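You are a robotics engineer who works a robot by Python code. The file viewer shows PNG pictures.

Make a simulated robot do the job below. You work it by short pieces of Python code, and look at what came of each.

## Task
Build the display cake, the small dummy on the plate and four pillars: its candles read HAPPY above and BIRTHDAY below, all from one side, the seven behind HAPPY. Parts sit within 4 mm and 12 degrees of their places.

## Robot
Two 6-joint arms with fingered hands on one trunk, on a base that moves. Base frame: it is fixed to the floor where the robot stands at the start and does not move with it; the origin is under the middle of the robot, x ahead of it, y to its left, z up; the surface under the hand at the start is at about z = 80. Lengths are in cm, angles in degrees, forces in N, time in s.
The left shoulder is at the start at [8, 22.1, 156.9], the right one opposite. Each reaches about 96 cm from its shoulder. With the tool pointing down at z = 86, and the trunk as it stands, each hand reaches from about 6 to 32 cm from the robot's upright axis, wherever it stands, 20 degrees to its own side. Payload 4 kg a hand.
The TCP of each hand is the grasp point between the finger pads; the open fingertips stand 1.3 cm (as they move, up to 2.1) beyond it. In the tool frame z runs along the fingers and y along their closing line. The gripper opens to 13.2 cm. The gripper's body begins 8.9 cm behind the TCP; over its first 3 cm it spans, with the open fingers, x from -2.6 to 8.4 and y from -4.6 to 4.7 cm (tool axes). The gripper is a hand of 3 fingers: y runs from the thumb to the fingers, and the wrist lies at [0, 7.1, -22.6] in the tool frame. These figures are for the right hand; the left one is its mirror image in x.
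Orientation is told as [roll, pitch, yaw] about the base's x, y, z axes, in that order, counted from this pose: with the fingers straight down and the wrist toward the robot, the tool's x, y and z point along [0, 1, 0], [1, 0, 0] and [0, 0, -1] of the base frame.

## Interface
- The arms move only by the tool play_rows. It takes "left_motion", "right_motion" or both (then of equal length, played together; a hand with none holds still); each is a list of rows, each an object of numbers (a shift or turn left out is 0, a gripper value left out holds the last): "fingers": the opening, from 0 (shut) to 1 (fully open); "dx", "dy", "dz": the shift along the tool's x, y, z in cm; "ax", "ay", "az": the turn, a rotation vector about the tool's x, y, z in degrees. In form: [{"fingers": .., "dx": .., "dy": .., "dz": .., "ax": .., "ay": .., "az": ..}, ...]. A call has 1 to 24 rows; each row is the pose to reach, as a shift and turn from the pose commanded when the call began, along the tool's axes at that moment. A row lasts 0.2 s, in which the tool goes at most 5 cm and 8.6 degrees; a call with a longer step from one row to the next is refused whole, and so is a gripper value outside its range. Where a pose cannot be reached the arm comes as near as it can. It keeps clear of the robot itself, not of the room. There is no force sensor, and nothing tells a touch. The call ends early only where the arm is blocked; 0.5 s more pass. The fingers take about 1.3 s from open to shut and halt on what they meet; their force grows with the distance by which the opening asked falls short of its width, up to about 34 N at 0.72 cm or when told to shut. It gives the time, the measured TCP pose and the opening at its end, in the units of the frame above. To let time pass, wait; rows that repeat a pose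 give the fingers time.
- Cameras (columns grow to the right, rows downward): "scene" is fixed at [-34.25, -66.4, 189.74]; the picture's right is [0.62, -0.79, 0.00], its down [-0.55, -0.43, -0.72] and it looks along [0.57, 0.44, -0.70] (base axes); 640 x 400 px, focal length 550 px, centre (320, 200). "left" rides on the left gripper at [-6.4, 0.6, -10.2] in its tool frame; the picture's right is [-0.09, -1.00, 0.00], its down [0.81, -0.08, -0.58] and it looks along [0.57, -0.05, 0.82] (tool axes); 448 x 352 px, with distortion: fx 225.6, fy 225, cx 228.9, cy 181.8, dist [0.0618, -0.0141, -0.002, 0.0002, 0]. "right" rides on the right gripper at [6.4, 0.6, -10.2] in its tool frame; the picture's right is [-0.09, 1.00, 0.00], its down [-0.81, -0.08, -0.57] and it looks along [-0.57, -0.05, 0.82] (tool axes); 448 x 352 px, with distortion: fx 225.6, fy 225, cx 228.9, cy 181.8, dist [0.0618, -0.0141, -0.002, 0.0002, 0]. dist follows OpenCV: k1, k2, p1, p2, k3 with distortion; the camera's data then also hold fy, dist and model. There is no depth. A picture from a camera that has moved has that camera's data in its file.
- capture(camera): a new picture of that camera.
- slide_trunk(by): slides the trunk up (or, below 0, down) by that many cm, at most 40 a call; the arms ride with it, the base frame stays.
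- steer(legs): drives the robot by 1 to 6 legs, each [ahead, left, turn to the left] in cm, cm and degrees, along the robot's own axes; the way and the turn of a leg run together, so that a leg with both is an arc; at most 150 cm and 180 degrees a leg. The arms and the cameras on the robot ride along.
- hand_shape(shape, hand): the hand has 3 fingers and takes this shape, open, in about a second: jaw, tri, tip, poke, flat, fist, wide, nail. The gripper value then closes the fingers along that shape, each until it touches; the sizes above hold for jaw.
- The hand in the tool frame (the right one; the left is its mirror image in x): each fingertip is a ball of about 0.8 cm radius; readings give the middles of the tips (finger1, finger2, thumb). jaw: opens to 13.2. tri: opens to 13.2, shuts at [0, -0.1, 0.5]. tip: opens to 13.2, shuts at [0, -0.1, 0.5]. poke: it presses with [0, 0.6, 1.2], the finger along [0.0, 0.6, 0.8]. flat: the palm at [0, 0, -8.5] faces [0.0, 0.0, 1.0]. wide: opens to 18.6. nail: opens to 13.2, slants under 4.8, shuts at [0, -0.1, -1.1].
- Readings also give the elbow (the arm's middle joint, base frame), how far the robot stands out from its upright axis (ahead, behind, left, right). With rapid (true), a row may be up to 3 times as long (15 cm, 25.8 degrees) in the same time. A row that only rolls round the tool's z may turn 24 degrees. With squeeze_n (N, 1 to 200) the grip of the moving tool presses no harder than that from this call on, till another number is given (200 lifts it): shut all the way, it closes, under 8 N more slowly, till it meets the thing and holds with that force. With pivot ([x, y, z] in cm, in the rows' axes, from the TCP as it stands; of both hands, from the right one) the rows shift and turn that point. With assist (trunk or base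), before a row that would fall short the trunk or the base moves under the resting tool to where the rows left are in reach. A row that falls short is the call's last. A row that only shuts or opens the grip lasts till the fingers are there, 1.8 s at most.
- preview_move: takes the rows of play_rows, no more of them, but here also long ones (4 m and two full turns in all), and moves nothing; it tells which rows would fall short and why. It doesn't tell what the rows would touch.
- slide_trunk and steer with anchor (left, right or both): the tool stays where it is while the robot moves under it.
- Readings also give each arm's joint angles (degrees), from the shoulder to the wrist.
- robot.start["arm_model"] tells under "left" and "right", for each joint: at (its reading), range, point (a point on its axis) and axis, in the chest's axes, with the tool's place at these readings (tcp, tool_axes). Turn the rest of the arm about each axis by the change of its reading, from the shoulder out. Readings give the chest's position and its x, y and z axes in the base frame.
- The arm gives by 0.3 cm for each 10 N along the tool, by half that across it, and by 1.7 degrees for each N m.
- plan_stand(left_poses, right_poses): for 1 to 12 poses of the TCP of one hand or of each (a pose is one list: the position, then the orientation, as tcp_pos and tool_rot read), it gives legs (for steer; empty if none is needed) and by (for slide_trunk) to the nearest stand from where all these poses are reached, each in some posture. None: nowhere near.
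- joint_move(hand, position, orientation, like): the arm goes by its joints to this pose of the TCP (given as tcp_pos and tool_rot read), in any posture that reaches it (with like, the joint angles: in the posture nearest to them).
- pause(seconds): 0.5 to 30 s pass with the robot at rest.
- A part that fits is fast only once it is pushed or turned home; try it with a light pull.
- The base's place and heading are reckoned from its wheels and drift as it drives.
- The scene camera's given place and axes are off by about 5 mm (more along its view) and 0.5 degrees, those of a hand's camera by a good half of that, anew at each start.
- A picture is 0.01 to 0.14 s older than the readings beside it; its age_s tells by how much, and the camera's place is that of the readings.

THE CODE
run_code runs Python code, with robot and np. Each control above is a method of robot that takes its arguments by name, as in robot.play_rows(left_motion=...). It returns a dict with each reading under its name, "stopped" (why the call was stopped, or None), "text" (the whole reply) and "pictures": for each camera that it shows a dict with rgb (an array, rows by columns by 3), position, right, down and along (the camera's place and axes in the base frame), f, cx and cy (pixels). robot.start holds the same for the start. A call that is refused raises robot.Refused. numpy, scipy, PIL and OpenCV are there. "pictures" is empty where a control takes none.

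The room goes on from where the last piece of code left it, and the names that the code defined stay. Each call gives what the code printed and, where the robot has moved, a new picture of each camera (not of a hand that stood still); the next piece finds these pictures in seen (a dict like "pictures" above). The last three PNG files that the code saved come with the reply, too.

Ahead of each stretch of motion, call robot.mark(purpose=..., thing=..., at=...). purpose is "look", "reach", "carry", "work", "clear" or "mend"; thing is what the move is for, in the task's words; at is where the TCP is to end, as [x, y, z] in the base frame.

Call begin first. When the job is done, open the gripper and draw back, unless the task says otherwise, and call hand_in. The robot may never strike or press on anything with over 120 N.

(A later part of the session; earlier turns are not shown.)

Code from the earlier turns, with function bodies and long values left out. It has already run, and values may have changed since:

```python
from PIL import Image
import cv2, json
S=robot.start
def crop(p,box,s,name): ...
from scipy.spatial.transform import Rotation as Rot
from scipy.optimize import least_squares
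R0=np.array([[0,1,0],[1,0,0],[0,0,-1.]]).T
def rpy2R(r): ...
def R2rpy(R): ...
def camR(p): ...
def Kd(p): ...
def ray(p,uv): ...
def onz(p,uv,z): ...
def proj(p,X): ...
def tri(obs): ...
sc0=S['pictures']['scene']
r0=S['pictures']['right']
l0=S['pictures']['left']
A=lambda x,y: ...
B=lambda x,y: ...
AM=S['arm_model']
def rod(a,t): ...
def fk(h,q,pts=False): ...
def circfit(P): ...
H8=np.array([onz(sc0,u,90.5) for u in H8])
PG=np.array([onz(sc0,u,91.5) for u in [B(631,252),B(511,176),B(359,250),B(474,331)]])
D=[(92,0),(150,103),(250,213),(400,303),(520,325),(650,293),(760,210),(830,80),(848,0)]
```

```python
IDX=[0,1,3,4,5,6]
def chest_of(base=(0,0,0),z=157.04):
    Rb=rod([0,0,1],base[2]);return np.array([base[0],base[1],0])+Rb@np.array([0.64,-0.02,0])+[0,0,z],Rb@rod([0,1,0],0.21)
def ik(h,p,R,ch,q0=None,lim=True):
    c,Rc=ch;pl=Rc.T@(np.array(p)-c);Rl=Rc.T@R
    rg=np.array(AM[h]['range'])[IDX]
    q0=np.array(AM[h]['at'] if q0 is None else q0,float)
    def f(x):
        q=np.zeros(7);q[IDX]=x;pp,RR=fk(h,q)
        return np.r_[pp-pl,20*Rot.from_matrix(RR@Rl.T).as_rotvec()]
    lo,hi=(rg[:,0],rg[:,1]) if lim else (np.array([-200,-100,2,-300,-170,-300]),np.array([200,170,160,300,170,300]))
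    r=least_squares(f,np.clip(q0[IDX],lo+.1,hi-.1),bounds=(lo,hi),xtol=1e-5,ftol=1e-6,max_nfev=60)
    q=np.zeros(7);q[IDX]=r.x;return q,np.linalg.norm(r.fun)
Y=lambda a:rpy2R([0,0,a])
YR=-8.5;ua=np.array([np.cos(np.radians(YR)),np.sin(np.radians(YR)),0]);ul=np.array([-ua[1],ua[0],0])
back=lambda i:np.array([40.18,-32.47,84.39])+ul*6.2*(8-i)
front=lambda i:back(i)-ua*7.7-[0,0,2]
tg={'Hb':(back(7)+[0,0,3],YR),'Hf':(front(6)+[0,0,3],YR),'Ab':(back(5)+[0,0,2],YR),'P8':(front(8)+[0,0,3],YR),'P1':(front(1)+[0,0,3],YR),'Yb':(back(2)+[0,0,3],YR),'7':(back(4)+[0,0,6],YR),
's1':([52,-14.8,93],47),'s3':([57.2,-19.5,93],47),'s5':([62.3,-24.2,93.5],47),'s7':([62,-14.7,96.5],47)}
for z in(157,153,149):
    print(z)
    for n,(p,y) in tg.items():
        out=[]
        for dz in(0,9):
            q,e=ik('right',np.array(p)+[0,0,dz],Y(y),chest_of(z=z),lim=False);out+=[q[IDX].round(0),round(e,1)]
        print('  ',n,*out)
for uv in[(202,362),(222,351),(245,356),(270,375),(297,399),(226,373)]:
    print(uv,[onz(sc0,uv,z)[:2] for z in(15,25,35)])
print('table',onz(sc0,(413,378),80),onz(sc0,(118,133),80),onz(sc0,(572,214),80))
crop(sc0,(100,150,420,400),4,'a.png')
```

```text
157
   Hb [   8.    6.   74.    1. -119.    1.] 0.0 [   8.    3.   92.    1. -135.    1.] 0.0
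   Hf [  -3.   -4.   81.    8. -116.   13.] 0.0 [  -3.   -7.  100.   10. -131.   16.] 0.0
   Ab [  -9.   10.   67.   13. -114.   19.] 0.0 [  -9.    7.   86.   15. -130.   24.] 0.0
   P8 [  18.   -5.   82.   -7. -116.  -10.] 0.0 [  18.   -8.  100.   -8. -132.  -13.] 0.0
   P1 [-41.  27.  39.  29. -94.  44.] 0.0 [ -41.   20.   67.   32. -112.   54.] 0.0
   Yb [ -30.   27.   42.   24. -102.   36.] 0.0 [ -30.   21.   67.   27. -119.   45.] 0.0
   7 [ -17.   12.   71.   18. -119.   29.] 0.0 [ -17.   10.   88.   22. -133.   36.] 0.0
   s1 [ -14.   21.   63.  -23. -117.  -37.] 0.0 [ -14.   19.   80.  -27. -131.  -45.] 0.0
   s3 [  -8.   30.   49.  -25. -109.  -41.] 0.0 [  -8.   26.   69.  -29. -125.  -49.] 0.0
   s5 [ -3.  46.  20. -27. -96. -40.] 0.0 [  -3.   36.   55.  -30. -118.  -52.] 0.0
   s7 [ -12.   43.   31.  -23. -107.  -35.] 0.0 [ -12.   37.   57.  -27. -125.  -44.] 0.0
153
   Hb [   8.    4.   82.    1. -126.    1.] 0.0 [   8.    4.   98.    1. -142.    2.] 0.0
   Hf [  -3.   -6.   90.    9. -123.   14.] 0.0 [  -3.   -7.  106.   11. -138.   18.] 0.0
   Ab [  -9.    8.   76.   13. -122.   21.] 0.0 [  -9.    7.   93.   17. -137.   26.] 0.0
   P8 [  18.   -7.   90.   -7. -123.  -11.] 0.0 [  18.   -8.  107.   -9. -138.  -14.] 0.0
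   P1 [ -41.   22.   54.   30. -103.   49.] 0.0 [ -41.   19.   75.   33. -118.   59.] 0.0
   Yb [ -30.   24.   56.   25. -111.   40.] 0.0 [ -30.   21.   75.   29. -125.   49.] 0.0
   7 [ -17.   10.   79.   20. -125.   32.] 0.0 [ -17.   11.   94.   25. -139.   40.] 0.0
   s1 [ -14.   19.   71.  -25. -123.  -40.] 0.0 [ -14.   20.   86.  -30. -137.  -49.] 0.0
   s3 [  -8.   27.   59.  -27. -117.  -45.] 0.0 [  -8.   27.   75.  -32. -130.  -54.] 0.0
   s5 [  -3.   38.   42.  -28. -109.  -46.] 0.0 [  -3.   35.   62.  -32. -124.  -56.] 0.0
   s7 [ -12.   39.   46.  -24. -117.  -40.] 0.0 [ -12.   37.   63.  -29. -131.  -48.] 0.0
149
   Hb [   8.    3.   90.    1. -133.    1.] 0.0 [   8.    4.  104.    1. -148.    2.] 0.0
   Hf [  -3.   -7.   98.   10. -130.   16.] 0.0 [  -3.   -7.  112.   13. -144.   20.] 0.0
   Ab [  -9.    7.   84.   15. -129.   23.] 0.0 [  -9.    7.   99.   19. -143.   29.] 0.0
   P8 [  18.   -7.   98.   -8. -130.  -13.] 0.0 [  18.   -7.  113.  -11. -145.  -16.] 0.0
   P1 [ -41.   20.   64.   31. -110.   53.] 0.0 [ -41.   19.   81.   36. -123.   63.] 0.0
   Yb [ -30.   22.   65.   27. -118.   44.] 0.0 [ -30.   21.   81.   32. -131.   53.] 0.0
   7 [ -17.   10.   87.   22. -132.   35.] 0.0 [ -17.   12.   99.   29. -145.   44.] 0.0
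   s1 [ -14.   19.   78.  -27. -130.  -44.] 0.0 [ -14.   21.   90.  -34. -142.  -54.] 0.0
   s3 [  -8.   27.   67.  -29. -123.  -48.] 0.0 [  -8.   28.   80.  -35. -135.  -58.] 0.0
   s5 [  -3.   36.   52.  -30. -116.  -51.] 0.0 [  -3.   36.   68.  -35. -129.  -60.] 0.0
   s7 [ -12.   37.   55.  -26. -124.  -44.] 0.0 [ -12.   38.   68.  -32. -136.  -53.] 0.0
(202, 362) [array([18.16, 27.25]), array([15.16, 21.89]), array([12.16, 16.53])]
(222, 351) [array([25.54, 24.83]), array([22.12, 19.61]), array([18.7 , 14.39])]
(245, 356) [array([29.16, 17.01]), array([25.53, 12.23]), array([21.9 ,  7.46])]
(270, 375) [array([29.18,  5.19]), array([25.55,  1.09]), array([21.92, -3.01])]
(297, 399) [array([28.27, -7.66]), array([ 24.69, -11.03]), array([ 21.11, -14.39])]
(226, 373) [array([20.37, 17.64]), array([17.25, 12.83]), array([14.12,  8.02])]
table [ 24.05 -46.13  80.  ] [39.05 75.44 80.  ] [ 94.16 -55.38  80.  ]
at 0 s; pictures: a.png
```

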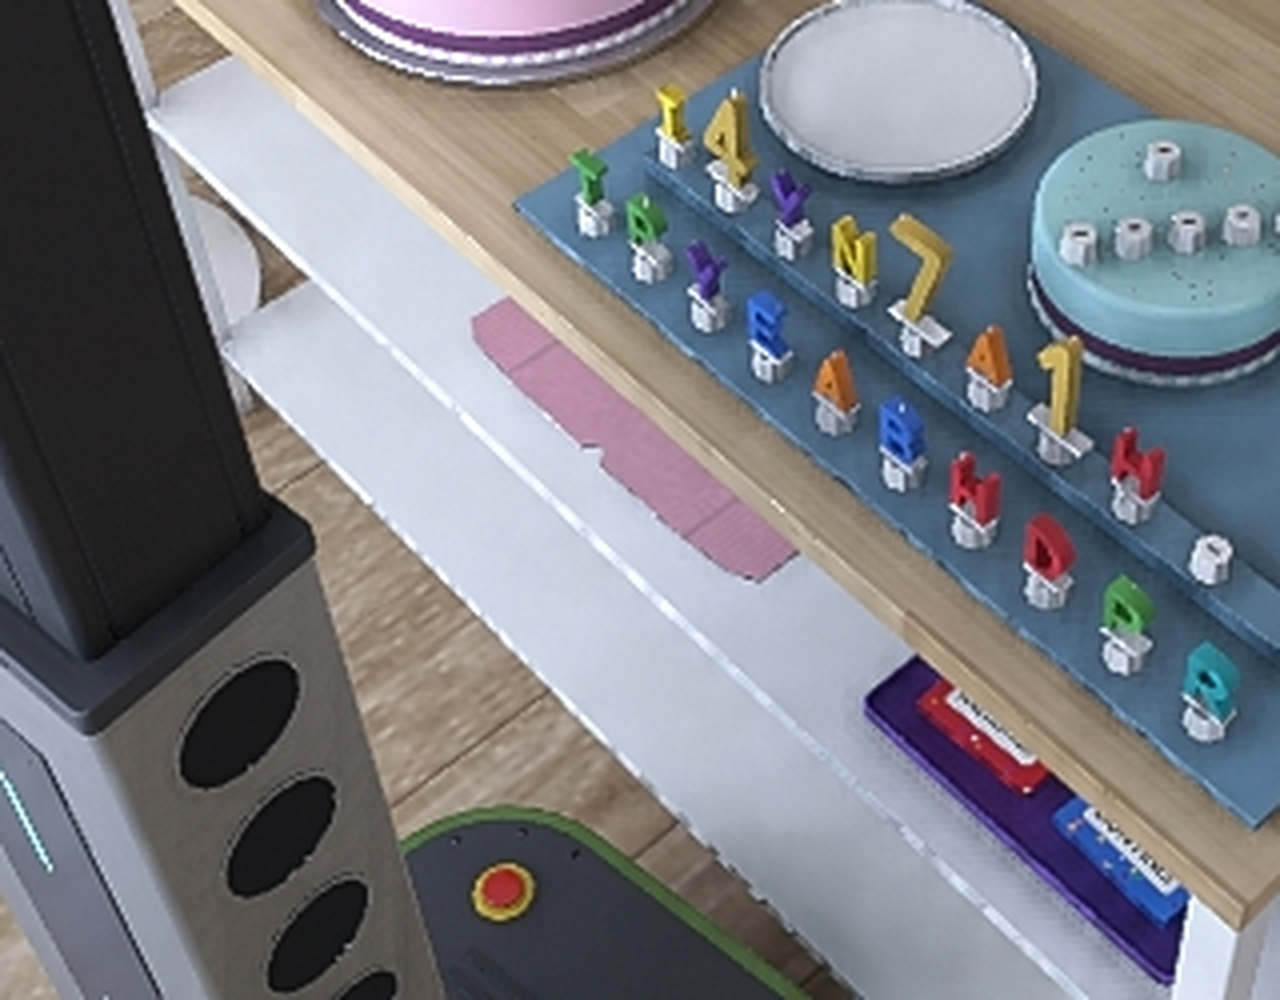

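```python
WT=np.array([0,7.07,-22.56]);A7=np.array([0,-0.638,0.770])
L1=np.hypot(25.54,27.72);L2=np.hypot(34.37,1.68)
def aik(h,p,R,base=(0,0,0),z=157.04):
    # returns list of (J1,J2,J4,J5,J6,J7) branch A and B ; None if out of reach
    s=1 if h=='left' else -1
    Rb=rod([0,0,1],base[2]);sh=np.array([base[0],base[1],z])+Rb@np.array([8.05,22.08*s,0])
    w=Rb.T@(np.array(p)+R@WT-sh);Rl=Rb.T@R
    d=np.linalg.norm(w)
    if d>L1+L2-0.3: return None
    hd=np.arctan2(w[1],w[0]);r=np.hypot(w[0],w[1]);la=np.arctan2(-w[2],r)
    a1=np.arccos((L1**2+d*d-L2**2)/(2*L1*d));a2=np.arccos((L2**2+d*d-L1**2)/(2*L2*d))
    up=np.degrees(la+a1);fo=np.degrees(la-a2)
    J2=36.67+(47.55-up);J4=56.65+(up-fo)-(47.55-3.0)
    phi=np.radians(fo-3.0-3.33)  # roll axis below horizontal
    f=np.array([np.cos(hd)*np.cos(phi),np.sin(hd)*np.cos(phi),-np.sin(phi)]);n=np.array([-np.sin(hd),np.cos(hd),0]);dn=np.cross(n,f)
    a=Rl@A7;b=np.degrees(np.arccos(a@f));j5=np.arctan2(a@n,a@dn)
    ax=np.cross(f,a);ax/=np.linalg.norm(ax);x=Rl[:,0]
    j7=np.degrees(np.arctan2(np.cross(ax,x)@a,ax@x))
    return np.array([np.degrees(hd),J2,J4,np.degrees(j5),b,j7])
for h,p,y in[('right',[57.2,-19.5,93],47),('right',[41,-26,87.4],-8.5),('left',[41,0,87.4],171),('left',[50,45,95],-70)]:
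    print(ik(h,p,Y(y),chest_of(z=150),lim=False),aik(h,p,Y(y),z=150))
print(aik('left',S['left_tcp_pos'],rpy2R(S['left_tool_rot'])),aik('right',S['right_tcp_pos'],rpy2R(S['right_tool_rot'])))
```

```text
(array([  -8.17,   26.64,    0.  ,   65.27,  -28.28, -121.75,  -47.46]), np.float64(1.799284407513381e-14)) [  8.17  26.65  65.29 -27.99 121.53 -47.32]
(array([   7.07,    3.3 ,    0.  ,   88.3 ,    1.23, -131.59,    1.91]), np.float64(6.95282846459234e-12)) [ -7.09   3.31  88.31   1.2  131.26   1.88]
(array([-38.93,  -7.23,   0.  ,  99.58, -22.14, -58.33, 215.85]), np.float64(1.4323935569983105e-10)) [-38.93  -7.22  99.61  21.88  58.65 144.29]
(array([ 20.14,  14.35,   0.  ,  86.86, -40.54, -98.47, -97.37]), np.float64(4.879694328255057e-12)) [20.15 14.36 86.88 40.18 98.54 97.34]
[ -0.03  37.64  54.35  -0.01 103.04  -0.03] [ -4.06  47.81  25.32  -2.75 112.79  -4.12]
at 0 s; pictures: none, as the robot has not moved
```

```python
def ok(h,p,y,base,z,dzs=(0,3.2),m=1.5):
    br=None
    for dz in dzs:
        q=aik(h,np.array(p,float)+[0,0,dz],Y(y),base,z)
        if q is None or q[2]<14 or q[4]>115-m or q[4]<12 or abs(q[5])>170 or abs(q[0])>104 or q[2]>140: return None
    return q
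ZS=np.arange(158.5,125,-1.)
def zr(h,p,y,base):
    g=[(z,ok(h,p,y,base,z)) for z in ZS];g=[(z,q) for z,q in g if q is not None]
    return '%3d-%3d(%4d)'%(g[-1][0],g[0][0],g[0][1][5]) if g else '      -      '
CC=np.array([60.6,45.3,0]);hang=[103+19.6*i for i in range(8)]
hold=lambda i:CC+np.array([12.7*np.cos(np.radians(hang[i])),12.7*np.sin(np.radians(hang[i])),91.5])
g=np.array([0,0,3.])
BD=[('B',front(5)),('I',back(0)),('R',front(9)),('T',front(0)),('H',front(6)),('D',front(7)),('A',front(4)),('Y',front(2))]
for base in[(0,0,0),(0,-8,-8),(0,-5,-30),(3,5,-35)]:
    print(base)
    for i,(n,p) in enumerate(BD):
        print('  ',n,'N pick',zr('left',p+g,YR,base),'place',zr('left',hold(i)+g,hang[i]-180,base),' | F pick',zr('left',p+g,YR+180,base),'place',zr('left',hold(i)+g,hang[i],base))
HP=[('Hb',back(7),'s1'),('Ab',back(5),'s1'),('P8',front(8),'s3'),('P1',front(1),'s3'),('Yb',back(2),'s5'),('7',back(4)+[0,0,3],'s7')]
for h,base in[('right',(0,0,0)),('right',(-6,0,0)),('left',(0,0,0)),('left',(0,-8,-8)),('left',(0,-5,-30)),('right',(2,20,0)),('right',(0,10,25))]:
    print(h,base)
    for n,p,s in HP:
        print('  ',n,'N pick',zr(h,p+g,YR,base),'place',zr(h,tg[s][0],47,base),' | F pick',zr(h,p+g,YR+180,base),'place',zr(h,tg[s][0],227,base))
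```

```text
(0, 0, 0)
   B N pick 153-158( -36) place 125-157(  96)  | F pick 125-158( 115) place 143-148( -65)
   I N pick       -       place 135-158(  82)  | F pick       -       place 140-158( -74)
   R N pick       -       place 149-158(  68)  | F pick 125-145( 103) place 133-158( -95)
   T N pick       -       place 158-158(  51)  | F pick       -       place 128-158(-116)
   H N pick 150-155( -41) place       -        | F pick 125-158( 108) place 125-158(-141)
   D N pick 145-149( -48) place       -        | F pick 125-158( 101) place       -      
   A N pick 156-158( -32) place       -        | F pick 125-158( 122) place 125-158( 150)
   Y N pick       -       place       -        | F pick 127-158( 143) place 126-158( 123)
(0, -8, -8)
   B N pick 158-158( -34) place 125-153( 105)  | F pick 125-158( 119) place       -      
   I N pick       -       place 126-156(  88)  | F pick 125-158(-154) place 140-151( -71)
   R N pick 143-149( -53) place 141-158(  73)  | F pick 125-157(  96) place 134-158( -84)
   T N pick       -       place 153-158(  58)  | F pick 133-158(-144) place 128-158(-105)
   H N pick 155-158( -39) place       -        | F pick 125-158( 113) place 125-158(-128)
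   D N pick 152-158( -43) place       -        | F pick 125-158( 107) place 125-158(-158)
   A N pick       -       place       -        | F pick 130-158( 129) place 145-158( 166)
   Y N pick       -       place       -        | F pick 144-158( 165) place 125-158( 135)
(0, -5, -30)
   B N pick 157-158( -38) place 125-158( 108)  | F pick 132-158( 109) place       -      
   I N pick       -       place 126-158(  94)  | F pick 134-158(-142) place 145-154( -64)
   R N pick 145-156( -54) place 140-158(  81)  | F pick 125-158(  92) place 140-158( -80)
   T N pick       -       place 152-158(  66)  | F pick 138-158(-124) place 133-158( -99)
   H N pick 155-158( -45) place       -        | F pick 125-158( 104) place 128-158(-120)
   D N pick 152-158( -50) place       -        | F pick 125-158( 101) place 126-158(-147)
   A N pick       -       place       -        | F pick 136-158( 117) place       -      
   Y N pick       -       place       -        | F pick 151-158( 167) place 126-158( 143)
(3, 5, -35)
   B N pick 153-158( -51) place 125-158( 112)  | F pick 127-158(  98) place 155-158( -51)
   I N pick       -       place 135-158(  98)  | F pick       -       place 152-158( -69)
   R N pick 137-147( -65) place 146-158(  83)  | F pick 125-153(  88) place 145-158( -85)
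   T N pick       -       place 157-158(  67)  | F pick 141-158(-161) place 137-158(-102)
   H N pick 150-158( -54) place       -        | F pick 127-158(  96) place 131-158(-122)
   D N pick 147-158( -55) place       -        | F pick 126-158(  92) place 135-158(-151)
   A N pick 156-158( -45) place       -        | F pick 131-158( 101) place 151-158( 168)
   Y N pick       -       place       -        | F pick 139-158( 116) place 130-158( 133)
right (0, 0, 0)
   Hb N pick       -       place       -        | F pick       -       place 125-158( 129)
   Ab N pick       -       place       -        | F pick 125-158(-143) place 125-158( 129)
   P8 N pick       -       place 158-158( -42)  | F pick 136-158( 153) place 125-158( 122)
   P1 N pick 150-158(  46) place 158-158( -42)  | F pick 125-158(-102) place 125-158( 122)
   Yb N pick 154-158(  38) place 154-156( -45)  | F pick 125-158(-117) place 125-158( 116)
   7 N pick       -       place       -        | F pick 125-158(-135) place 125-158( 130)
right (-6, 0, 0)
   Hb N pick       -       place 158-158( -36)  | F pick       -       place 125-158( 128)
   Ab N pick       -       place 158-158( -36)  | F pick 125-158(-147) place 125-158( 128)
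   P8 N pick       -       place 153-153( -42)  | F pick 137-158( 163) place 125-158( 120)
   P1 N pick 149-153(  45) place 153-153( -42)  | F pick 125-158(-106) place 125-158( 120)
   Yb N pick 152-153(  36) place       -        | F pick 125-158(-120) place 125-158( 112)
   7 N pick       -       place       -        | F pick 125-158(-139) place 125-158( 126)
left (0, 0, 0)
   Hb N pick       -       place 137-157( -74)  | F pick 125-156( 109) place 134-158(  78)
   Ab N pick 153-154( -34) place 137-157( -74)  | F pick 125-158( 123) place 134-158(  78)
   P8 N pick 139-142( -54) place 128-145( -81)  | F pick 125-153( 101) place 125-146(  85)
   P1 N pick       -       place 128-145( -81)  | F pick 130-158( 160) place 125-146(  85)
   Yb N pick       -       place       -        | F pick 125-158( 152) place       -      
   7 N pick       -       place 133-145( -78)  | F pick 125-158( 134) place 125-149(  90)
left (0, -8, -8)
   Hb N pick 152-156( -38) place 146-158( -74)  | F pick 125-158( 116) place 137-158(  89)
   Ab N pick 158-158( -29) place 146-158( -74)  | F pick 125-158( 131) place 137-158(  89)
   P8 N pick 148-155( -47) place 141-157( -71)  | F pick 125-158( 102) place 132-158(  84)
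   P1 N pick       -       place 141-157( -71)  | F pick 148-158(-166) place 132-158(  84)
   Yb N pick       -       place 133-147( -76)  | F pick       -       place 125-150(  86)
   7 N pick       -       place 146-157( -68)  | F pick 125-158( 143) place 131-158(  93)
left (0, -5, -30)
   Hb N pick 155-158( -43) place 149-158( -78)  | F pick 125-158( 111) place 142-158(  88)
   Ab N pick       -       place 149-158( -78)  | F pick 126-158( 124) place 142-158(  88)
   P8 N pick 149-158( -52) place 145-158( -77)  | F pick 125-158(  97) place 139-158(  86)
   P1 N pick       -       place 145-158( -77)  | F pick 140-158(-148) place 139-158(  86)
   Yb N pick       -       place 140-158( -73)  | F pick       -       place 135-158(  82)
   7 N pick       -       place 151-158( -73)  | F pick 135-158( 137) place 138-158(  96)
right (2, 20, 0)
   Hb N pick       -       place 156-158( -62)  | F pick 125-158( 133) place 133-158( 104)
   Ab N pick       -       place 156-158( -62)  | F pick 129-158( 159) place 133-158( 104)
   P8 N pick 156-158( -38) place 151-158( -62)  | F pick 125-158( 114) place 130-158( 100)
   P1 N pick       -       place 151-158( -62)  | F pick 129-158(-123) place 130-158( 100)
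   Yb N pick       -       place 146-155( -63)  | F pick 125-158(-148) place 126-158(  95)
   7 N pick       -       place 155-158( -58)  | F pick       -       place 129-158( 109)
right (0, 10, 25)
   Hb N pick       -       place       -        | F pick 132-158( 129) place 134-158( 106)
   Ab N pick       -       place       -        | F pick 141-158( 165) place 134-158( 106)
   P8 N pick 157-158( -42) place 156-158( -62)  | F pick 130-158( 105) place 134-158( 103)
   P1 N pick 157-158(  41) place 156-158( -62)  | F pick 131-158(-106) place 134-158( 103)
   Yb N pick       -       place 152-158( -64)  | F pick 133-158(-131) place 132-158( 100)
   7 N pick       -       place       -        | F pick 155-158(-169) place 133-158( 114)
at 0 s; pictures: none, as the robot has not moved
```

```python
def RL(y,lean=0): return rpy2R([0,-lean,y])
def ok2(h,p,y,base,z,lean,dzs=(0,2.4),m=0.7):
    for dz in dzs:
        q=aik(h,np.array(p,float)+[0,0,dz],RL(y,lean),base,z)
        if q is None or q[2]<14 or q[4]>115-m or q[4]<12 or abs(q[5])>168 or abs(q[0])>104 or q[2]>140: return None
    return q
def zr2(h,p,y,base,lean):
    g=[(z,ok2(h,p,y,base,z,lean)) for z in ZS];g=[(z,q) for z,q in g if q is not None]
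    return '%3d-%3d(%4d)'%(g[-1][0],g[0][0],g[0][1][5]) if g else '      -      '
J=[(n,p+g,hold(i)+g,hang[i]-180) for i,(n,p) in enumerate(BD)]+[(n,p+g,tg[s][0],47) for n,p,s in HP]
for base in[(0,0,-15),(-1,-6,-15),(-1.5,-12,-15),(-4,0,-15),(1.5,13,-15)]:
    print(base)
    for n,p,q,y in J:
        print('  %2s'%n,'N pick',zr2('left',p,YR,base,3),'place',zr2('left',q,y,base,3),' | F pick',zr2('left',p,YR+180,base,0),'place',zr2('left',q,y+180,base,0))
    for n,p in[('p3',[60.8,-43.8,89]),('p2',[61.9,-36.2,89]),('gF',[68.5,49.7,99]),('gL',[58.5,51,99])]:
        sh=np.array(base[:2])+[13.4,19.2];hd=np.degrees(np.arctan2(p[1]-sh[1],p[0]-sh[0]))
        print('  ',n,zr2('left',p,hd+195,base,0))
for uv in[(213,277),(160,238),(260,321),(340,392)]:
    print(uv,[onz(sc0,uv,z)[:2] for z in(10,15,20,25)])
print(onz(sc0,(158,252),0),onz(sc0,(176,260),0))
```

```text
(0, 0, -15)
   B N pick 153-158( -41) place 125-158( 103)  | F pick 125-158( 109) place 146-152( -57)
   I N pick       -       place 134-158(  89)  | F pick       -       place 143-158( -71)
   R N pick 135-143( -59) place 146-158(  75)  | F pick 125-151(  95) place 136-158( -90)
   T N pick       -       place 156-158(  58)  | F pick       -       place 130-158(-109)
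   H N pick 150-158( -45) place       -        | F pick 125-158( 104) place 126-158(-132)
   D N pick 146-157( -47) place       -        | F pick 125-158(  99) place 147-158(-164)
   A N pick 155-158( -36) place       -        | F pick 125-158( 116) place 132-158( 158)
   Y N pick 158-158( -18) place       -        | F pick 134-158( 138) place 127-158( 127)
  Hb N pick 147-153( -44) place 140-158( -80)  | F pick 125-158( 106) place 138-158(  81)
  Ab N pick 154-158( -35) place 140-158( -80)  | F pick 125-158( 120) place 138-158(  81)
  P8 N pick 141-151( -53) place 134-156( -76)  | F pick 125-158(  91) place 132-156(  77)
  P1 N pick       -       place 134-156( -76)  | F pick 141-158( 161) place 132-156(  77)
  Yb N pick       -       place 125-144( -83)  | F pick 126-158( 151) place 125-144(  84)
   7 N pick       -       place 140-157( -73)  | F pick 125-158( 131) place 131-158(  84)
   p3       -      
   p2 125-137( 158)
   gF 127-158( 158)
   gL 133-158( 160)
(-1, -6, -15)
   B N pick 155-158( -36) place 125-155( 105)  | F pick 125-158( 116) place 140-141( -59)
   I N pick       -       place 127-158(  88)  | F pick 128-158(-154) place 140-153( -68)
   R N pick 141-151( -52) place 141-158(  75)  | F pick 125-157(  93) place 134-158( -84)
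   T N pick       -       place 152-158(  60)  | F pick 134-158(-143) place 128-158(-104)
   H N pick 152-158( -41) place       -        | F pick 125-158( 109) place 125-158(-127)
   D N pick 149-158( -45) place       -        | F pick 125-158( 104) place 130-158(-156)
   A N pick 157-158( -28) place       -        | F pick 130-158( 124) place 155-158( 167)
   Y N pick       -       place       -        | F pick 140-158( 161) place 125-158( 135)
  Hb N pick 151-158( -38) place 144-158( -76)  | F pick 125-158( 113) place 137-158(  87)
  Ab N pick 156-158( -30) place 144-158( -76)  | F pick 125-158( 128) place 137-158(  87)
  P8 N pick 146-156( -48) place 139-158( -72)  | F pick 125-158(  99) place 132-158(  82)
  P1 N pick       -       place 139-158( -72)  | F pick       -       place 132-158(  82)
  Yb N pick       -       place 132-149( -77)  | F pick 158-158( 167) place 125-151(  84)
   7 N pick       -       place 144-158( -69)  | F pick 125-158( 140) place 131-158(  92)
   p3 125-134( 158)
   p2 125-145( 156)
   gF 125-158( 156)
   gL 130-158( 159)
(-1.5, -12, -15)
   B N pick 157-158( -28) place 125-147( 112)  | F pick 130-158( 123) place       -      
   I N pick       -       place 125-151(  95)  | F pick 125-158(-140) place 135-143( -70)
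   R N pick 146-157( -47) place 134-155(  77)  | F pick 125-158(  98) place 131-155( -80)
   T N pick 157-158(  26) place 147-158(  59)  | F pick 131-158(-127) place 126-158( -98)
   H N pick 155-158( -36) place 156-158(  43)  | F pick 125-158( 115) place 125-158(-121)
   D N pick 152-158( -42) place       -        | F pick 125-158( 109) place 125-158(-149)
   A N pick 158-158( -19) place       -        | F pick 134-158( 137) place       -      
   Y N pick       -       place       -        | F pick       -       place 125-158( 141)
  Hb N pick 154-158( -36) place 148-158( -71)  | F pick 125-158( 119) place 135-158(  93)
  Ab N pick 158-158( -24) place 148-158( -71)  | F pick 125-158( 137) place 135-158(  93)
  P8 N pick 149-158( -45) place 144-158( -70)  | F pick 125-158( 104) place 132-158(  89)
  P1 N pick       -       place 144-158( -70)  | F pick 134-158(-143) place 132-158(  89)
  Yb N pick       -       place 138-154( -70)  | F pick       -       place 126-157(  84)
   7 N pick       -       place 149-158( -66)  | F pick 129-158( 152) place 130-158(  98)
   p3 125-143( 157)
   p2 125-151( 154)
   gF 125-153( 157)
   gL 126-158( 158)
(-4, 0, -15)
   B N pick 153-158( -37) place 125-157(  98)  | F pick 125-158( 115) place 141-146( -63)
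   I N pick       -       place 132-158(  84)  | F pick       -       place 139-157( -71)
   R N pick 135-140( -57) place 145-158(  71)  | F pick 125-150(  98) place 133-158( -91)
   T N pick       -       place 155-158(  54)  | F pick       -       place 127-158(-112)
   H N pick 150-158( -40) place       -        | F pick 125-158( 108) place 125-158(-136)
   D N pick 146-154( -46) place       -        | F pick 125-158( 102) place       -      
   A N pick 155-158( -32) place       -        | F pick 125-158( 122) place 128-158( 155)
   Y N pick 158-158( -15) place       -        | F pick 130-158( 146) place 125-158( 126)
  Hb N pick 145-149( -43) place 139-158( -75)  | F pick 125-158( 108) place 134-158(  81)
  Ab N pick 153-158( -31) place 139-158( -75)  | F pick 125-158( 124) place 134-158(  81)
  P8 N pick 141-148( -51) place 132-151( -77)  | F pick 125-156(  97) place 127-152(  81)
  P1 N pick       -       place 132-151( -77)  | F pick 157-158( 167) place 127-152(  81)
  Yb N pick       -       place 125-135( -85)  | F pick 128-158( 155) place 125-137(  89)
   7 N pick       -       place 137-151( -74)  | F pick 125-158( 135) place 125-155(  86)
   p3       -      
   p2 125-129( 159)
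   gF 125-158( 156)
   gL 131-158( 159)
(1.5, 13, -15)
   B N pick 145-156( -47) place 134-158(  98)  | F pick 125-158(  98) place 150-158( -67)
   I N pick       -       place 144-158(  84)  | F pick 125-158( 149) place 143-158( -84)
   R N pick       -       place 155-158(  67)  | F pick 125-126( 104) place 136-158(-101)
   T N pick 158-158( -19) place       -        | F pick 133-158( 137) place 130-158(-121)
   H N pick 141-150( -53) place       -        | F pick 125-157(  92) place 133-158(-150)
   D N pick 134-141( -60) place       -        | F pick 125-150(  95) place       -      
   A N pick 149-158( -45) place       -        | F pick 125-158( 104) place 128-158( 134)
   Y N pick 155-158( -36) place       -        | F pick 125-158( 115) place 132-158( 110)
  Hb N pick 132-134( -58) place 127-155( -85)  | F pick 125-147( 105) place 136-152(  71)
  Ab N pick 146-152( -45) place 127-155( -85)  | F pick 125-158( 106) place 136-152(  71)
  P8 N pick 125-129( -67) place 125-143( -90)  | F pick 125-141(  99) place 125-137(  80)
  P1 N pick 157-158( -28) place 125-143( -90)  | F pick 129-158( 124) place 125-137(  80)
  Yb N pick 156-158( -31) place       -        | F pick 125-158( 127) place       -      
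   7 N pick 153-158( -41) place 125-145( -86)  | F pick 125-158( 117) place 125-144(  82)
   p3       -      
   p2       -      
   gF 132-158( 159)
   gL 136-158( 160)
(213, 277) [array([49.09, 54.81]), array([46.77, 51.44]), array([44.45, 48.07]), array([42.14, 44.69])]
(160, 238) [array([49.81, 88.78]), array([47.47, 84.46]), array([45.14, 80.14]), array([42.8 , 75.83])]
(260, 321) [array([45.36, 25.22]), array([43.14, 22.67]), array([40.93, 20.12]), array([38.71, 17.58])]
(340, 392) [array([ 41.17, -16.06]), array([ 39.08, -17.46]), array([ 36.98, -18.86]), array([ 34.88, -20.26])]
[48.34 91.47  0.  ] [50.22 81.48  0.  ]
at 0 s; pictures: none, as the robot has not moved
```

```python
import pickle
ST={'r':S}
VIEWS=[]
def pose(h,r=None):
    r=r or ST['r'];return np.array(r[h+'_tcp_pos'],float),rpy2R(r[h+'_tool_rot'])
def chest(r=None):
    r=r or ST['r'];return np.array(r['chest position'],float),np.array(r['chest axes']).T
def qnow(h): return np.array(ST['r'][h+'_joint angles'],float)
def rep(r,hs=('left',)):
    ST['r']=r
    s='t%.1f stop=%s trunk %.1f'%(r['t'],r['stopped'],r['chest position'][2])
    for h in hs: s+=' | %s %s %s gap %.2f q %s'%(h[0],r[h+'_tcp_pos'],r[h+'_tool_rot'],r[h+'_finger_gap'],np.array(r[h+'_joint angles']).round(0).astype(int).tolist())
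    print(s)
    if r['stopped']: print(r['text'][:600])
def snap(cam,tag=''):
    r=robot.capture(camera=cam);p=r['pictures'][cam]
    if 'left_tcp_pos' in r: ST['r']=r
    if cam!='scene':
        p['tcp'],p['R']=pose(cam);p['tips']=np.array(ST['r'][cam+'_fingertips']);p['gap']=ST['r'][cam+'_finger_gap']
    p['cam']=cam;p['tag']=tag;p['id']=len(VIEWS);VIEWS.append(p);return p
def rows_of(h,poses,fing=None,start=None):
    p0,R0_=start or pose(h);out=[]
    for i,(p,R) in enumerate(poses):
        d=R0_.T@(p-p0);rv=np.degrees(Rot.from_matrix(R0_.T@R).as_rotvec())
        row=dict(dx=d[0],dy=d[1],dz=d[2],ax=rv[0],ay=rv[1],az=rv[2])
        if fing is not None:
            f=fing[i] if np.ndim(fing) else fing
            if f is not None: row['fingers']=float(np.clip(f/13.2,0,1))
        out.append({k:round(float(v),4) for k,v in row.items()})
    return out
def ang(Ra,Rb): return np.degrees(Rot.from_matrix(Ra.T@Rb).magnitude())
def retime(dense,v=4.4,w=7.8,n=None,ramp=3,nmin=2):
    # dense list of poses -> rows with eased ends
    c=np.r_[0,np.cumsum([max(np.linalg.norm(b[0]-a[0])/v,ang(a[1],b[1])/w,1e-6) for a,b in zip(dense,dense[1:])])]
    def prof(n):
        k=np.arange(n)+.5;return np.minimum(1,np.minimum(k,n-k)/ramp)
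    if n is None:
        n=nmin
        while prof(n).sum()<c[-1]: n+=1
    s=np.cumsum(prof(n));s=s/s[-1]*c[-1];out=[]
    for x in s:
        i=min(np.searchsorted(c,x,side='right')-1,len(dense)-2);u=(x-c[i])/(c[i+1]-c[i]);a,b=dense[i],dense[i+1]
        out.append((a[0]+(b[0]-a[0])*u,a[1]@Rot.from_rotvec(u*Rot.from_matrix(a[1].T@b[1]).as_rotvec()).as_matrix()))
    return out
def jdense(h,q0,q1,ch,p0=None,N=60):
    c,Rc=ch;D=[]
    for u in np.linspace(0,1,N):
        p,R=fk(h,q0+(q1-q0)*u);D.append((c+Rc@p,Rc@R))
    if p0 is not None:
        e=p0[0]-D[0][0];er=Rot.from_matrix(D[0][1].T@p0[1]).as_rotvec()
        D=[(p+e,R@Rot.from_rotvec(er*(1-u)).as_matrix()) for (p,R),u in zip(D,np.linspace(0,1,N))]
    return D
def play(L=None,Rr=None,fl=None,fr=None,quiet=False,**kw):
    n=len(L if L is not None else Rr);sl,sr=pose('left'),pose('right');k=int(np.ceil(n/24));m=int(np.ceil(n/k))
    for i in range(0,n,m):
        a={}
        sub=lambda f:f[i:i+m] if np.ndim(f) else f
        if L is not None: a['left_motion']=rows_of('left',L[i:i+m],sub(fl),sl);sl=L[min(i+m,n)-1]
        if Rr is not None: a['right_motion']=rows_of('right',Rr[i:i+m],sub(fr),sr);sr=Rr[min(i+m,n)-1]
        r=robot.play_rows(**a,**kw);ST['r']=r
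        if r['stopped']: break
    if not quiet or r['stopped']: rep(r,[h for h,x in(('left',L),('right',Rr)) if x is not None])
    return r
def prev(L=None,Rr=None):
    a={}
    for h,X in(('left',L),('right',Rr)):
        if X is not None:
            if len(X)>24: X=[X[int(round(i))] for i in np.linspace(0,len(X)-1,24)]
            a[h+'_motion']=rows_of(h,X)
    r=robot.preview_move(**a);return r
def RY(y,ly=0,lx=0): return Y(y)@rod([0,1,0],ly)@rod([1,0,0],lx)
ch=chest_of((0,1,-16),157)
qL,e=ik('left',[47,6,114],Y(171.5),ch,[0,0,0,100,-15,-60,-140]);print(qL,e)
Ro=RY(155,-25);print(Ro)
qR,e=ik('right',[50,-39,111.5],Ro,ch,[20,10,0,100,10,-60,150]);print(qR,e)
for h,q in(('left',qL),('right',qR)):
    D=jdense(h,qnow(h),q,ch);X=retime(D);print(h,len(X))
    for p,R in X[::3]: print('  ',p,R[:,2])
```

```text
[ -10.34   -6.65    0.    133.02  -11.37  -87.79 -165.71] 4.032346473563532e-12
[[-0.38 -0.91  0.18]
 [-0.82  0.42  0.38]
 [-0.42  0.   -0.91]]
[ 17.96  10.96   0.   100.62  34.05 -72.39 172.  ] 3.9870297491879843
left 26
   [ 75.79   1.99 104.33] [ 0.47 -0.15 -0.87]
   [ 74.26  -0.99 104.98] [ 0.46 -0.33 -0.83]
   [ 70.89  -3.95 106.07] [ 0.37 -0.51 -0.78]
   [ 66.36  -5.57 107.18] [ 0.22 -0.61 -0.76]
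   [ 61.3   -5.64 108.15] [ 0.06 -0.62 -0.78]
   [ 56.36  -4.16 109.05] [-0.07 -0.54 -0.84]
   [ 52.1   -1.34 110.14] [-0.13 -0.39 -0.91]
   [ 48.86   2.44 111.82] [-0.1  -0.18 -0.98]
   [ 47.1    5.76 113.83] [-0.01 -0.01 -1.  ]
right 29
   [ 52.82 -41.89  98.84] [ 0.01 -0.01 -1.  ]
   [ 53.8  -44.79  98.54] [ 0.07 -0.17 -0.98]
   [ 53.9  -47.91  98.88] [ 0.07 -0.33 -0.94]
   [ 52.93 -49.97  99.6 ] [ 0.01 -0.42 -0.91]
   [ 51.36 -50.72 100.42] [-0.08 -0.43 -0.9 ]
   [ 49.75 -50.11 101.28] [-0.15 -0.35 -0.93]
   [ 48.65 -48.32 102.38] [-0.17 -0.19 -0.97]
   [ 48.34 -45.68 104.12] [-0.11  0.01 -0.99]
   [ 48.83 -42.64 106.97] [ 0.04  0.23 -0.97]
   [ 49.55 -40.3  110.2 ] [ 0.19  0.38 -0.9 ]
at 0 s; pictures: none, as the robot has not moved
```

```python
for p,y,l in[([57,-41,112],172,-22),([56,-43,112],175,-22),([54,-43,112],170,-20),([58,-42,112],180,-22)]:
    Ro=RY(y,l);qR,e=ik('right',p,Ro,ch,[20,10,0,100,10,-60,150]);print(p,y,qR,round(e,2))
    cp=np.array(p)-[0,0,14]+Ro@[6.4,.6,-10.2];cam=dict(r0);cam['position']=cp
    cam['right'],cam['down'],cam['along']=[Ro@np.array(v) for v in([-.09,1,0],[-.81,-.08,-.57],[-.57,-.05,.82])]
    print(cp,proj(cam,[[62.3,-24.2,91],[57.2,-19.5,91],[52,-15,91],[45.7,4.3,86],[64,9,82]]).round(0).tolist())
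for p in([47,6,114],[45,-1,115],[50,2,115]):
    print(ik('left',p,Y(178),ch,[0,0,0,100,-15,-60,-140]))
```

```text
[57, -41, 112] 172 [ 12.8   26.78   0.    82.42  30.74 -76.27 168.87] 0.0
[ 55.05 -50.58 105.06] [[216.0, 205.0], [258.0, 214.0], [294.0, 221.0], [316.0, 229.0], [242.0, 229.0]]
[56, -43, 112] 175 [ 15.33  27.88   0.    80.65  33.61 -78.49 163.96] 0.0
[ 54.55 -52.67 105.06] [[206.0, 212.0], [245.0, 221.0], [279.0, 228.0], [301.0, 234.0], [230.0, 233.0]]
[54, -43, 112] 170 [ 15.43  23.49   0.    88.11  29.27 -78.34 168.63] 0.0
[ 51.76 -52.25 105.4 ] [[205.0, 219.0], [246.0, 227.0], [282.0, 233.0], [311.0, 239.0], [240.0, 239.0]]
[58, -42, 112] 180 [ 13.6   31.41   0.    74.83  35.38 -78.37 160.01] 0.0
[ 57.4  -51.75 105.06] [[206.0, 207.0], [245.0, 218.0], [276.0, 227.0], [292.0, 235.0], [221.0, 231.0]]
(array([ -11.79,   -6.2 ,    0.  ,  132.57,  -16.25,  -89.33, -159.5 ]), np.float64(2.6631526880512886e-10))
(array([ -24.73,   -1.87,    0.  ,  130.01,  -23.8 ,  -94.52, -150.43]), np.float64(4.417537849411848e-12))
(array([ -15.39,    1.43,    0.  ,  126.3 ,  -18.4 ,  -91.48, -157.16]), np.float64(5.034045340638867e-12))
at 0 s; pictures: none, as the robot has not moved
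```

```python
v=snap('left','start');v=snap('right','start');v=snap('scene','start')
robot.mark(purpose='reach',thing='candle Y',at=[46,4,90])
r=robot.steer(legs=[[0,1,-16]]);rep(r,('left','right'));print(r['robot x, y, heading'],r['chest position'],r['chest axes'])
v=snap('left','turned');v=snap('right','turned');v=snap('scene','turned')
ch=chest()
qL,e=ik('left',[47,4,116],Y(176),ch,[0,0,0,100,-15,-60,-140]);print(qL,e)
qR,e=ik('right',[57,-43,112.5],RY(178,-22),ch,[20,10,0,100,10,-60,150]);print(qR,e)
DL=jdense('left',qnow('left'),qL,ch,pose('left'));DR=jdense('right',qnow('right'),qR,ch,pose('right'))
n=max(len(retime(DL)),len(retime(DR)));XL,XR=retime(DL,n=n),retime(DR,n=n)
TIPS=np.array([[1.2,7.4,1.3],[-1.2,7.4,1.3],[0,-7.5,1.3],[8.4,0,-8.9],[-8.4,0,-8.9]])
print(n,[round(min((p+TIPS@R.T)[:,2].min() for p,R in X),1) for X in(XL,XR)])
print(prev(XL,XR)['text'])
```

```text
t1.5 stop=None trunk 156.9 | l [76.35, 2.08, 103.74] [0.0, -28.5, -16.1] gap 13.20 q [0, 37, 0, 56, 0, -104, 0] | r [52.99, -41.79, 98.56] [0.0, 0.2, -16.1] gap 13.17 q [4, 45, 0, 31, -3, -116, -4]
[-0.16, 0.76, -15.8] [0.62, 0.89, 156.87] [[0.9606, -0.2779, -0.0038], [0.2779, 0.9606, -0.0008], [0.0039, -0.0003, 1.0]]
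[ -14.68   -2.91    0.    133.41  -16.93  -93.51 -159.93] 2.6573278248316637e-08
[ 14.82  30.51   0.    77.37  34.94 -79.35 161.51] 1.0219369827181449e-12
27 [np.float64(99.0), np.float64(96.8)]
every row is in reach
left fingertips at the last pose, as now bent (base frame): [[39.9, 5.6, 115.3], [39.8, 3.3, 115.3], [54.7, 3.4, 115.4]]
right fingertips at the last pose, as now bent (base frame): [[49.7, -43.7, 111.6], [49.8, -41.5, 112.5], [64.7, -43.2, 112.1]]
at 2 s; pictures: scene, right, left
```

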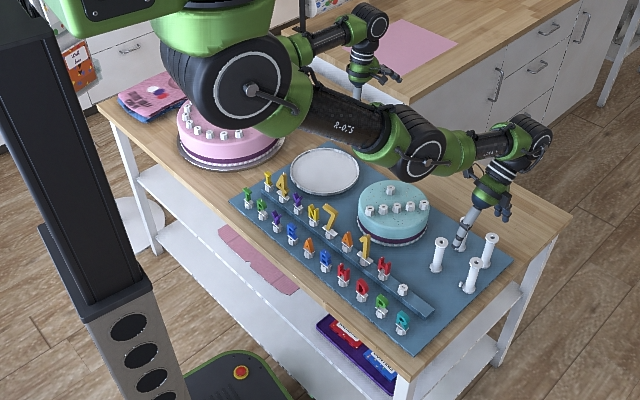

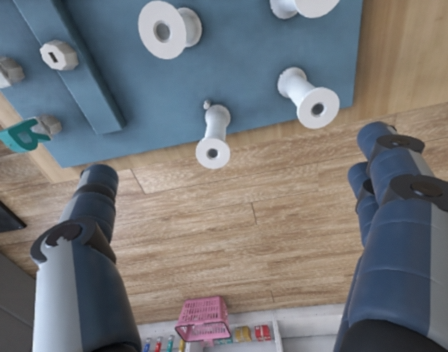

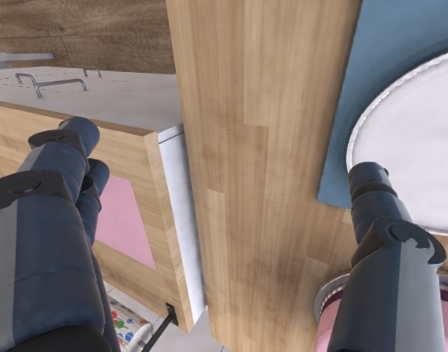

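```python
r=play(XL,XR,fl=list(np.linspace(13.2,7,n)))
vL1=snap('left','high');vR1=snap('right','high')
r=robot.slide_trunk(by=-14);rep(r,('left','right'))
vL2=snap('left','low');vR2=snap('right','low')
crop(vL2,(0,0,448,352),3,'a.png');crop(vR2,(0,0,448,352),3,'b.png');crop(VIEWS[4],(0,0,448,200),3,'c.png')
```

```text
t8.9 stop=None trunk 157.0 | l [47.16, 3.96, 115.86] [-0.3, 0.0, 175.8] gap 7.02 q [-15, -3, 0, 134, -17, -93, -160] | r [57.23, -43.02, 112.55] [-22.1, -0.3, 177.9] gap 13.17 q [15, 30, 0, 78, 35, -80, 162]
t11.1 stop=None trunk 142.9 | l [47.24, 3.96, 102.03] [-0.1, 0.0, 176.1] gap 7.02 q [-15, -3, 0, 134, -17, -93, -160] | r [57.28, -43.13, 98.66] [-22.0, -0.1, 177.8] gap 13.17 q [15, 30, 0, 78, 35, -80, 162]
at 11 s; pictures: scene, right, left, a.png, b.png, c.png
```

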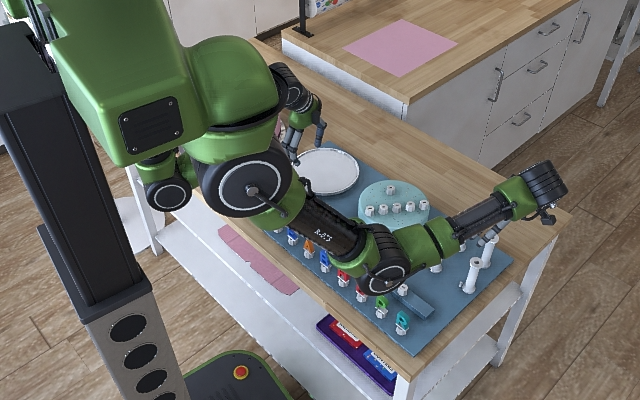

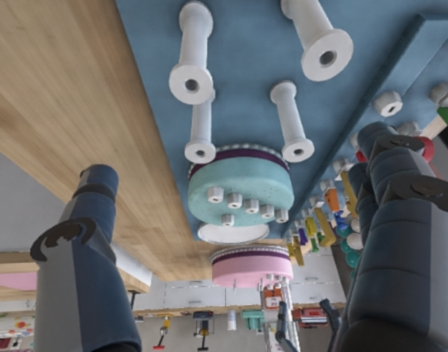

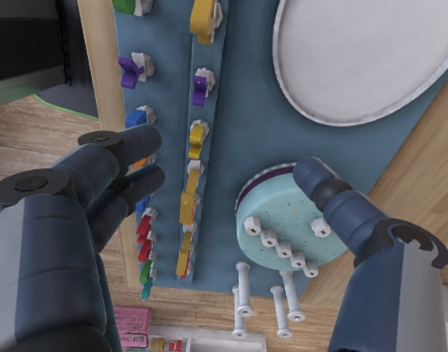

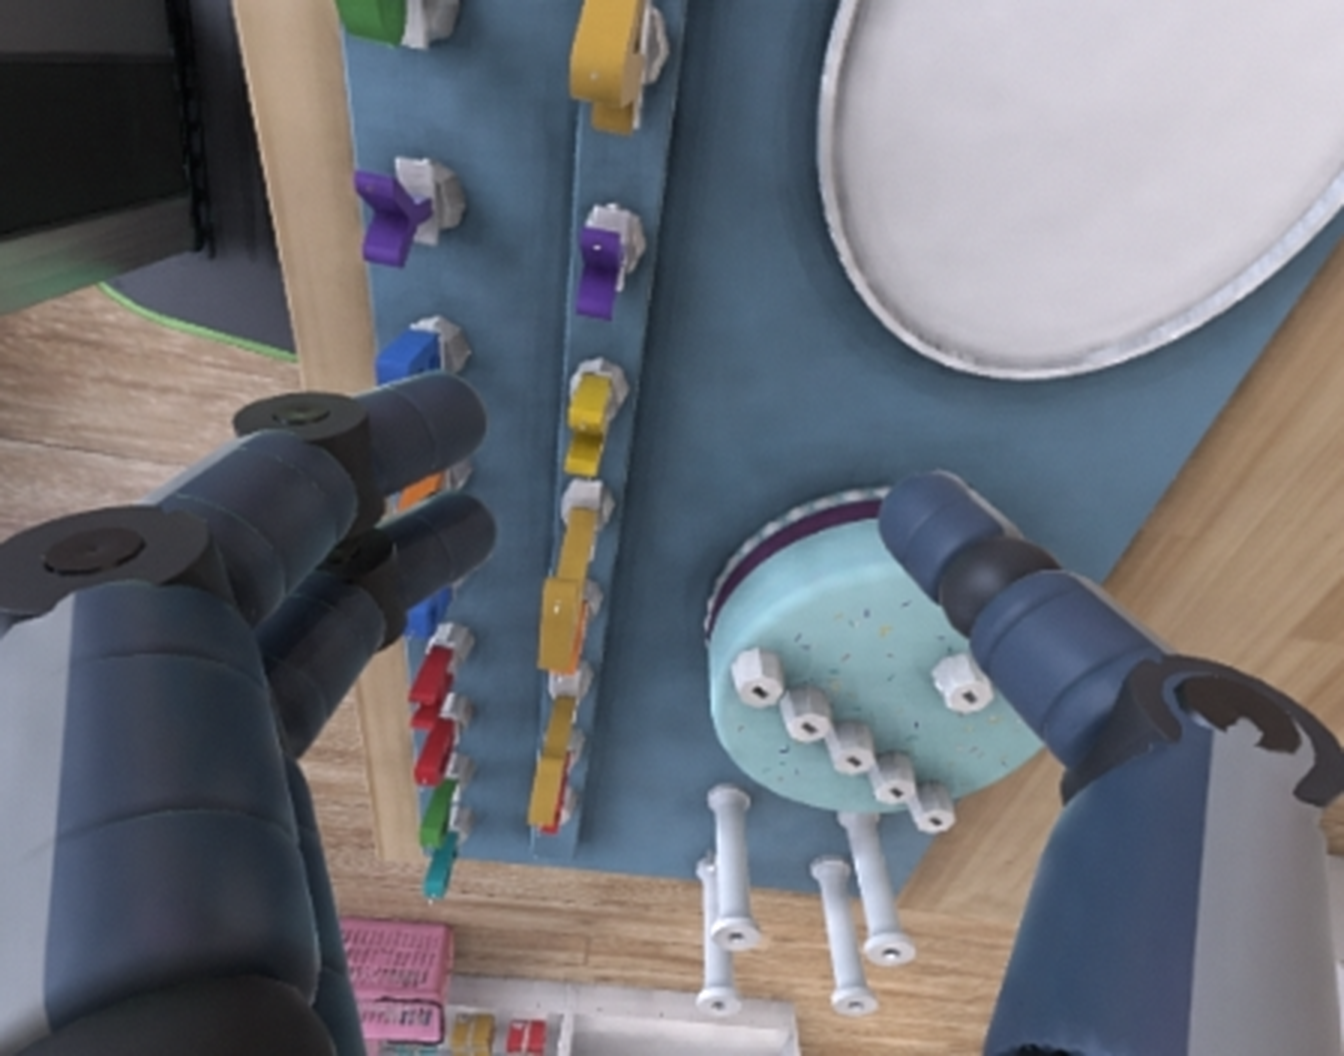

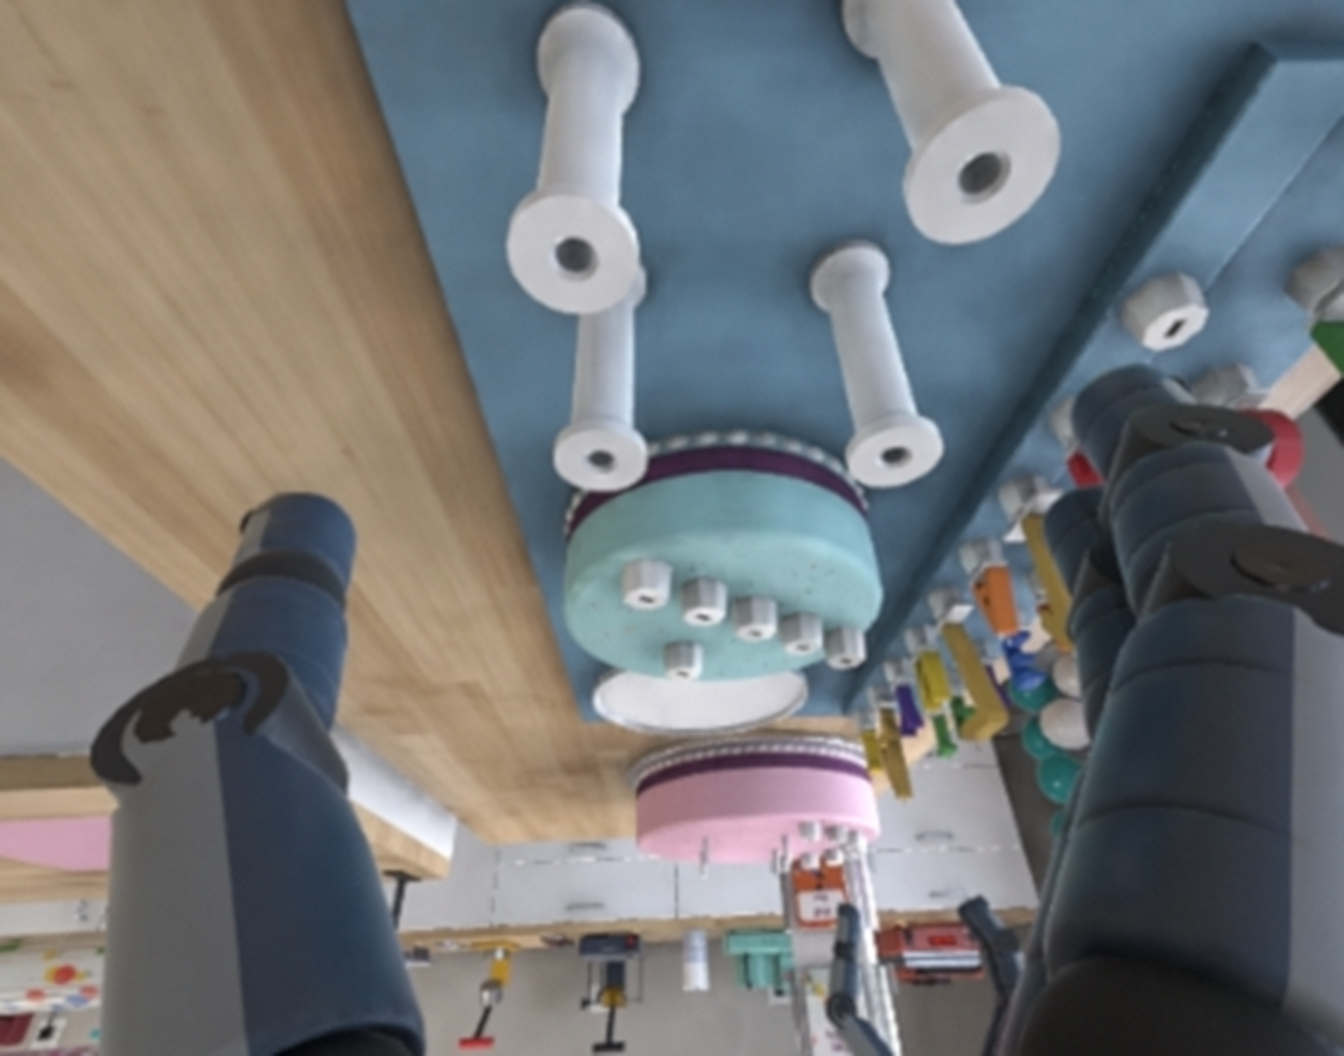

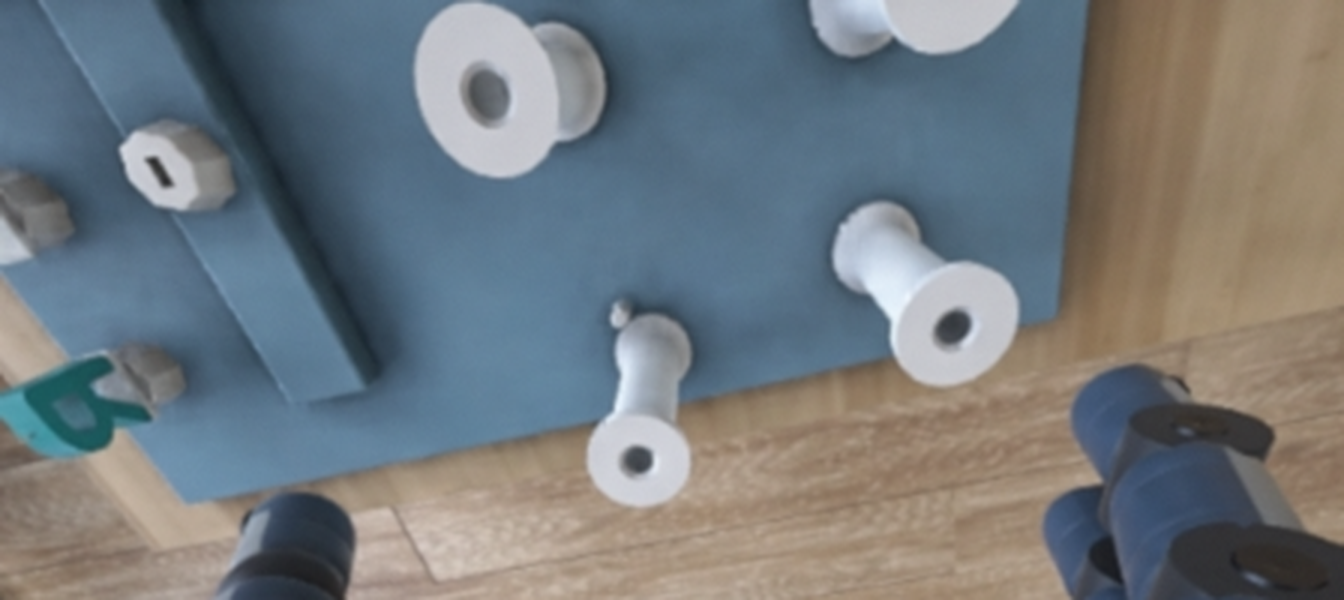

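```python
for v in VIEWS:
    if v['cam']!='scene': print(v['id'],v['cam'],v['tag'],np.round((v['position']-v['tcp'])@v['R'],3).tolist(),np.round((v['R'].T@camR(v)).T,4).tolist())
print(vL2['tips'],ST['r']['left_elbow'],ST['r']['right_elbow'])
crop(vL1,(0,0,448,352),3,'a.png');crop(vR1,(0,0,448,352),3,'b.png');crop(VIEWS[3],(0,0,448,352),3,'c.png')
```

```text
0 left start [-6.43, 0.439, -10.08] [[-0.0915, -0.9957, -0.0002], [0.8143, -0.0747, -0.5756], [0.5732, -0.0528, 0.8178]]
1 right start [6.262, 0.872, -10.052] [[-0.0901, 0.996, -0.0], [-0.8147, -0.0738, -0.5752], [-0.5728, -0.0518, 0.818]]
3 left turned [-6.535, 0.531, -10.112] [[-0.0906, -0.9958, 0.0003], [0.8158, -0.0744, -0.5737], [0.5714, -0.0517, 0.8191]]
4 right turned [6.421, 0.828, -10.083] [[-0.0917, 0.9958, -0.0016], [-0.8143, -0.0759, -0.5755], [-0.5732, -0.0516, 0.8178]]
6 left high [-6.33, 0.541, -9.977] [[-0.094, -0.9956, 0.0007], [0.814, -0.0772, -0.5756], [0.5731, -0.0535, 0.8177]]
7 right high [6.464, 0.558, -10.144] [[-0.0926, 0.9957, 0.0002], [-0.8142, -0.0757, -0.5756], [-0.5732, -0.0534, 0.8177]]
8 left low [-6.299, 0.629, -10.079] [[-0.0915, -0.9958, -0.0007], [0.8154, -0.0745, -0.574], [0.5715, -0.0531, 0.8188]]
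9 right low [6.447, 0.437, -10.132] [[-0.0923, 0.9957, -0.0034], [-0.8149, -0.0775, -0.5743], [-0.5721, -0.0503, 0.8186]]
[[-1.2   4.26  0.46]
 [ 1.2   4.37  0.52]
 [ 0.02 -4.38  0.38]] [15.48, 19.41, 105.21] [20.52, -33.82, 112.55]
at 11 s; pictures: a.png, b.png, c.png
```

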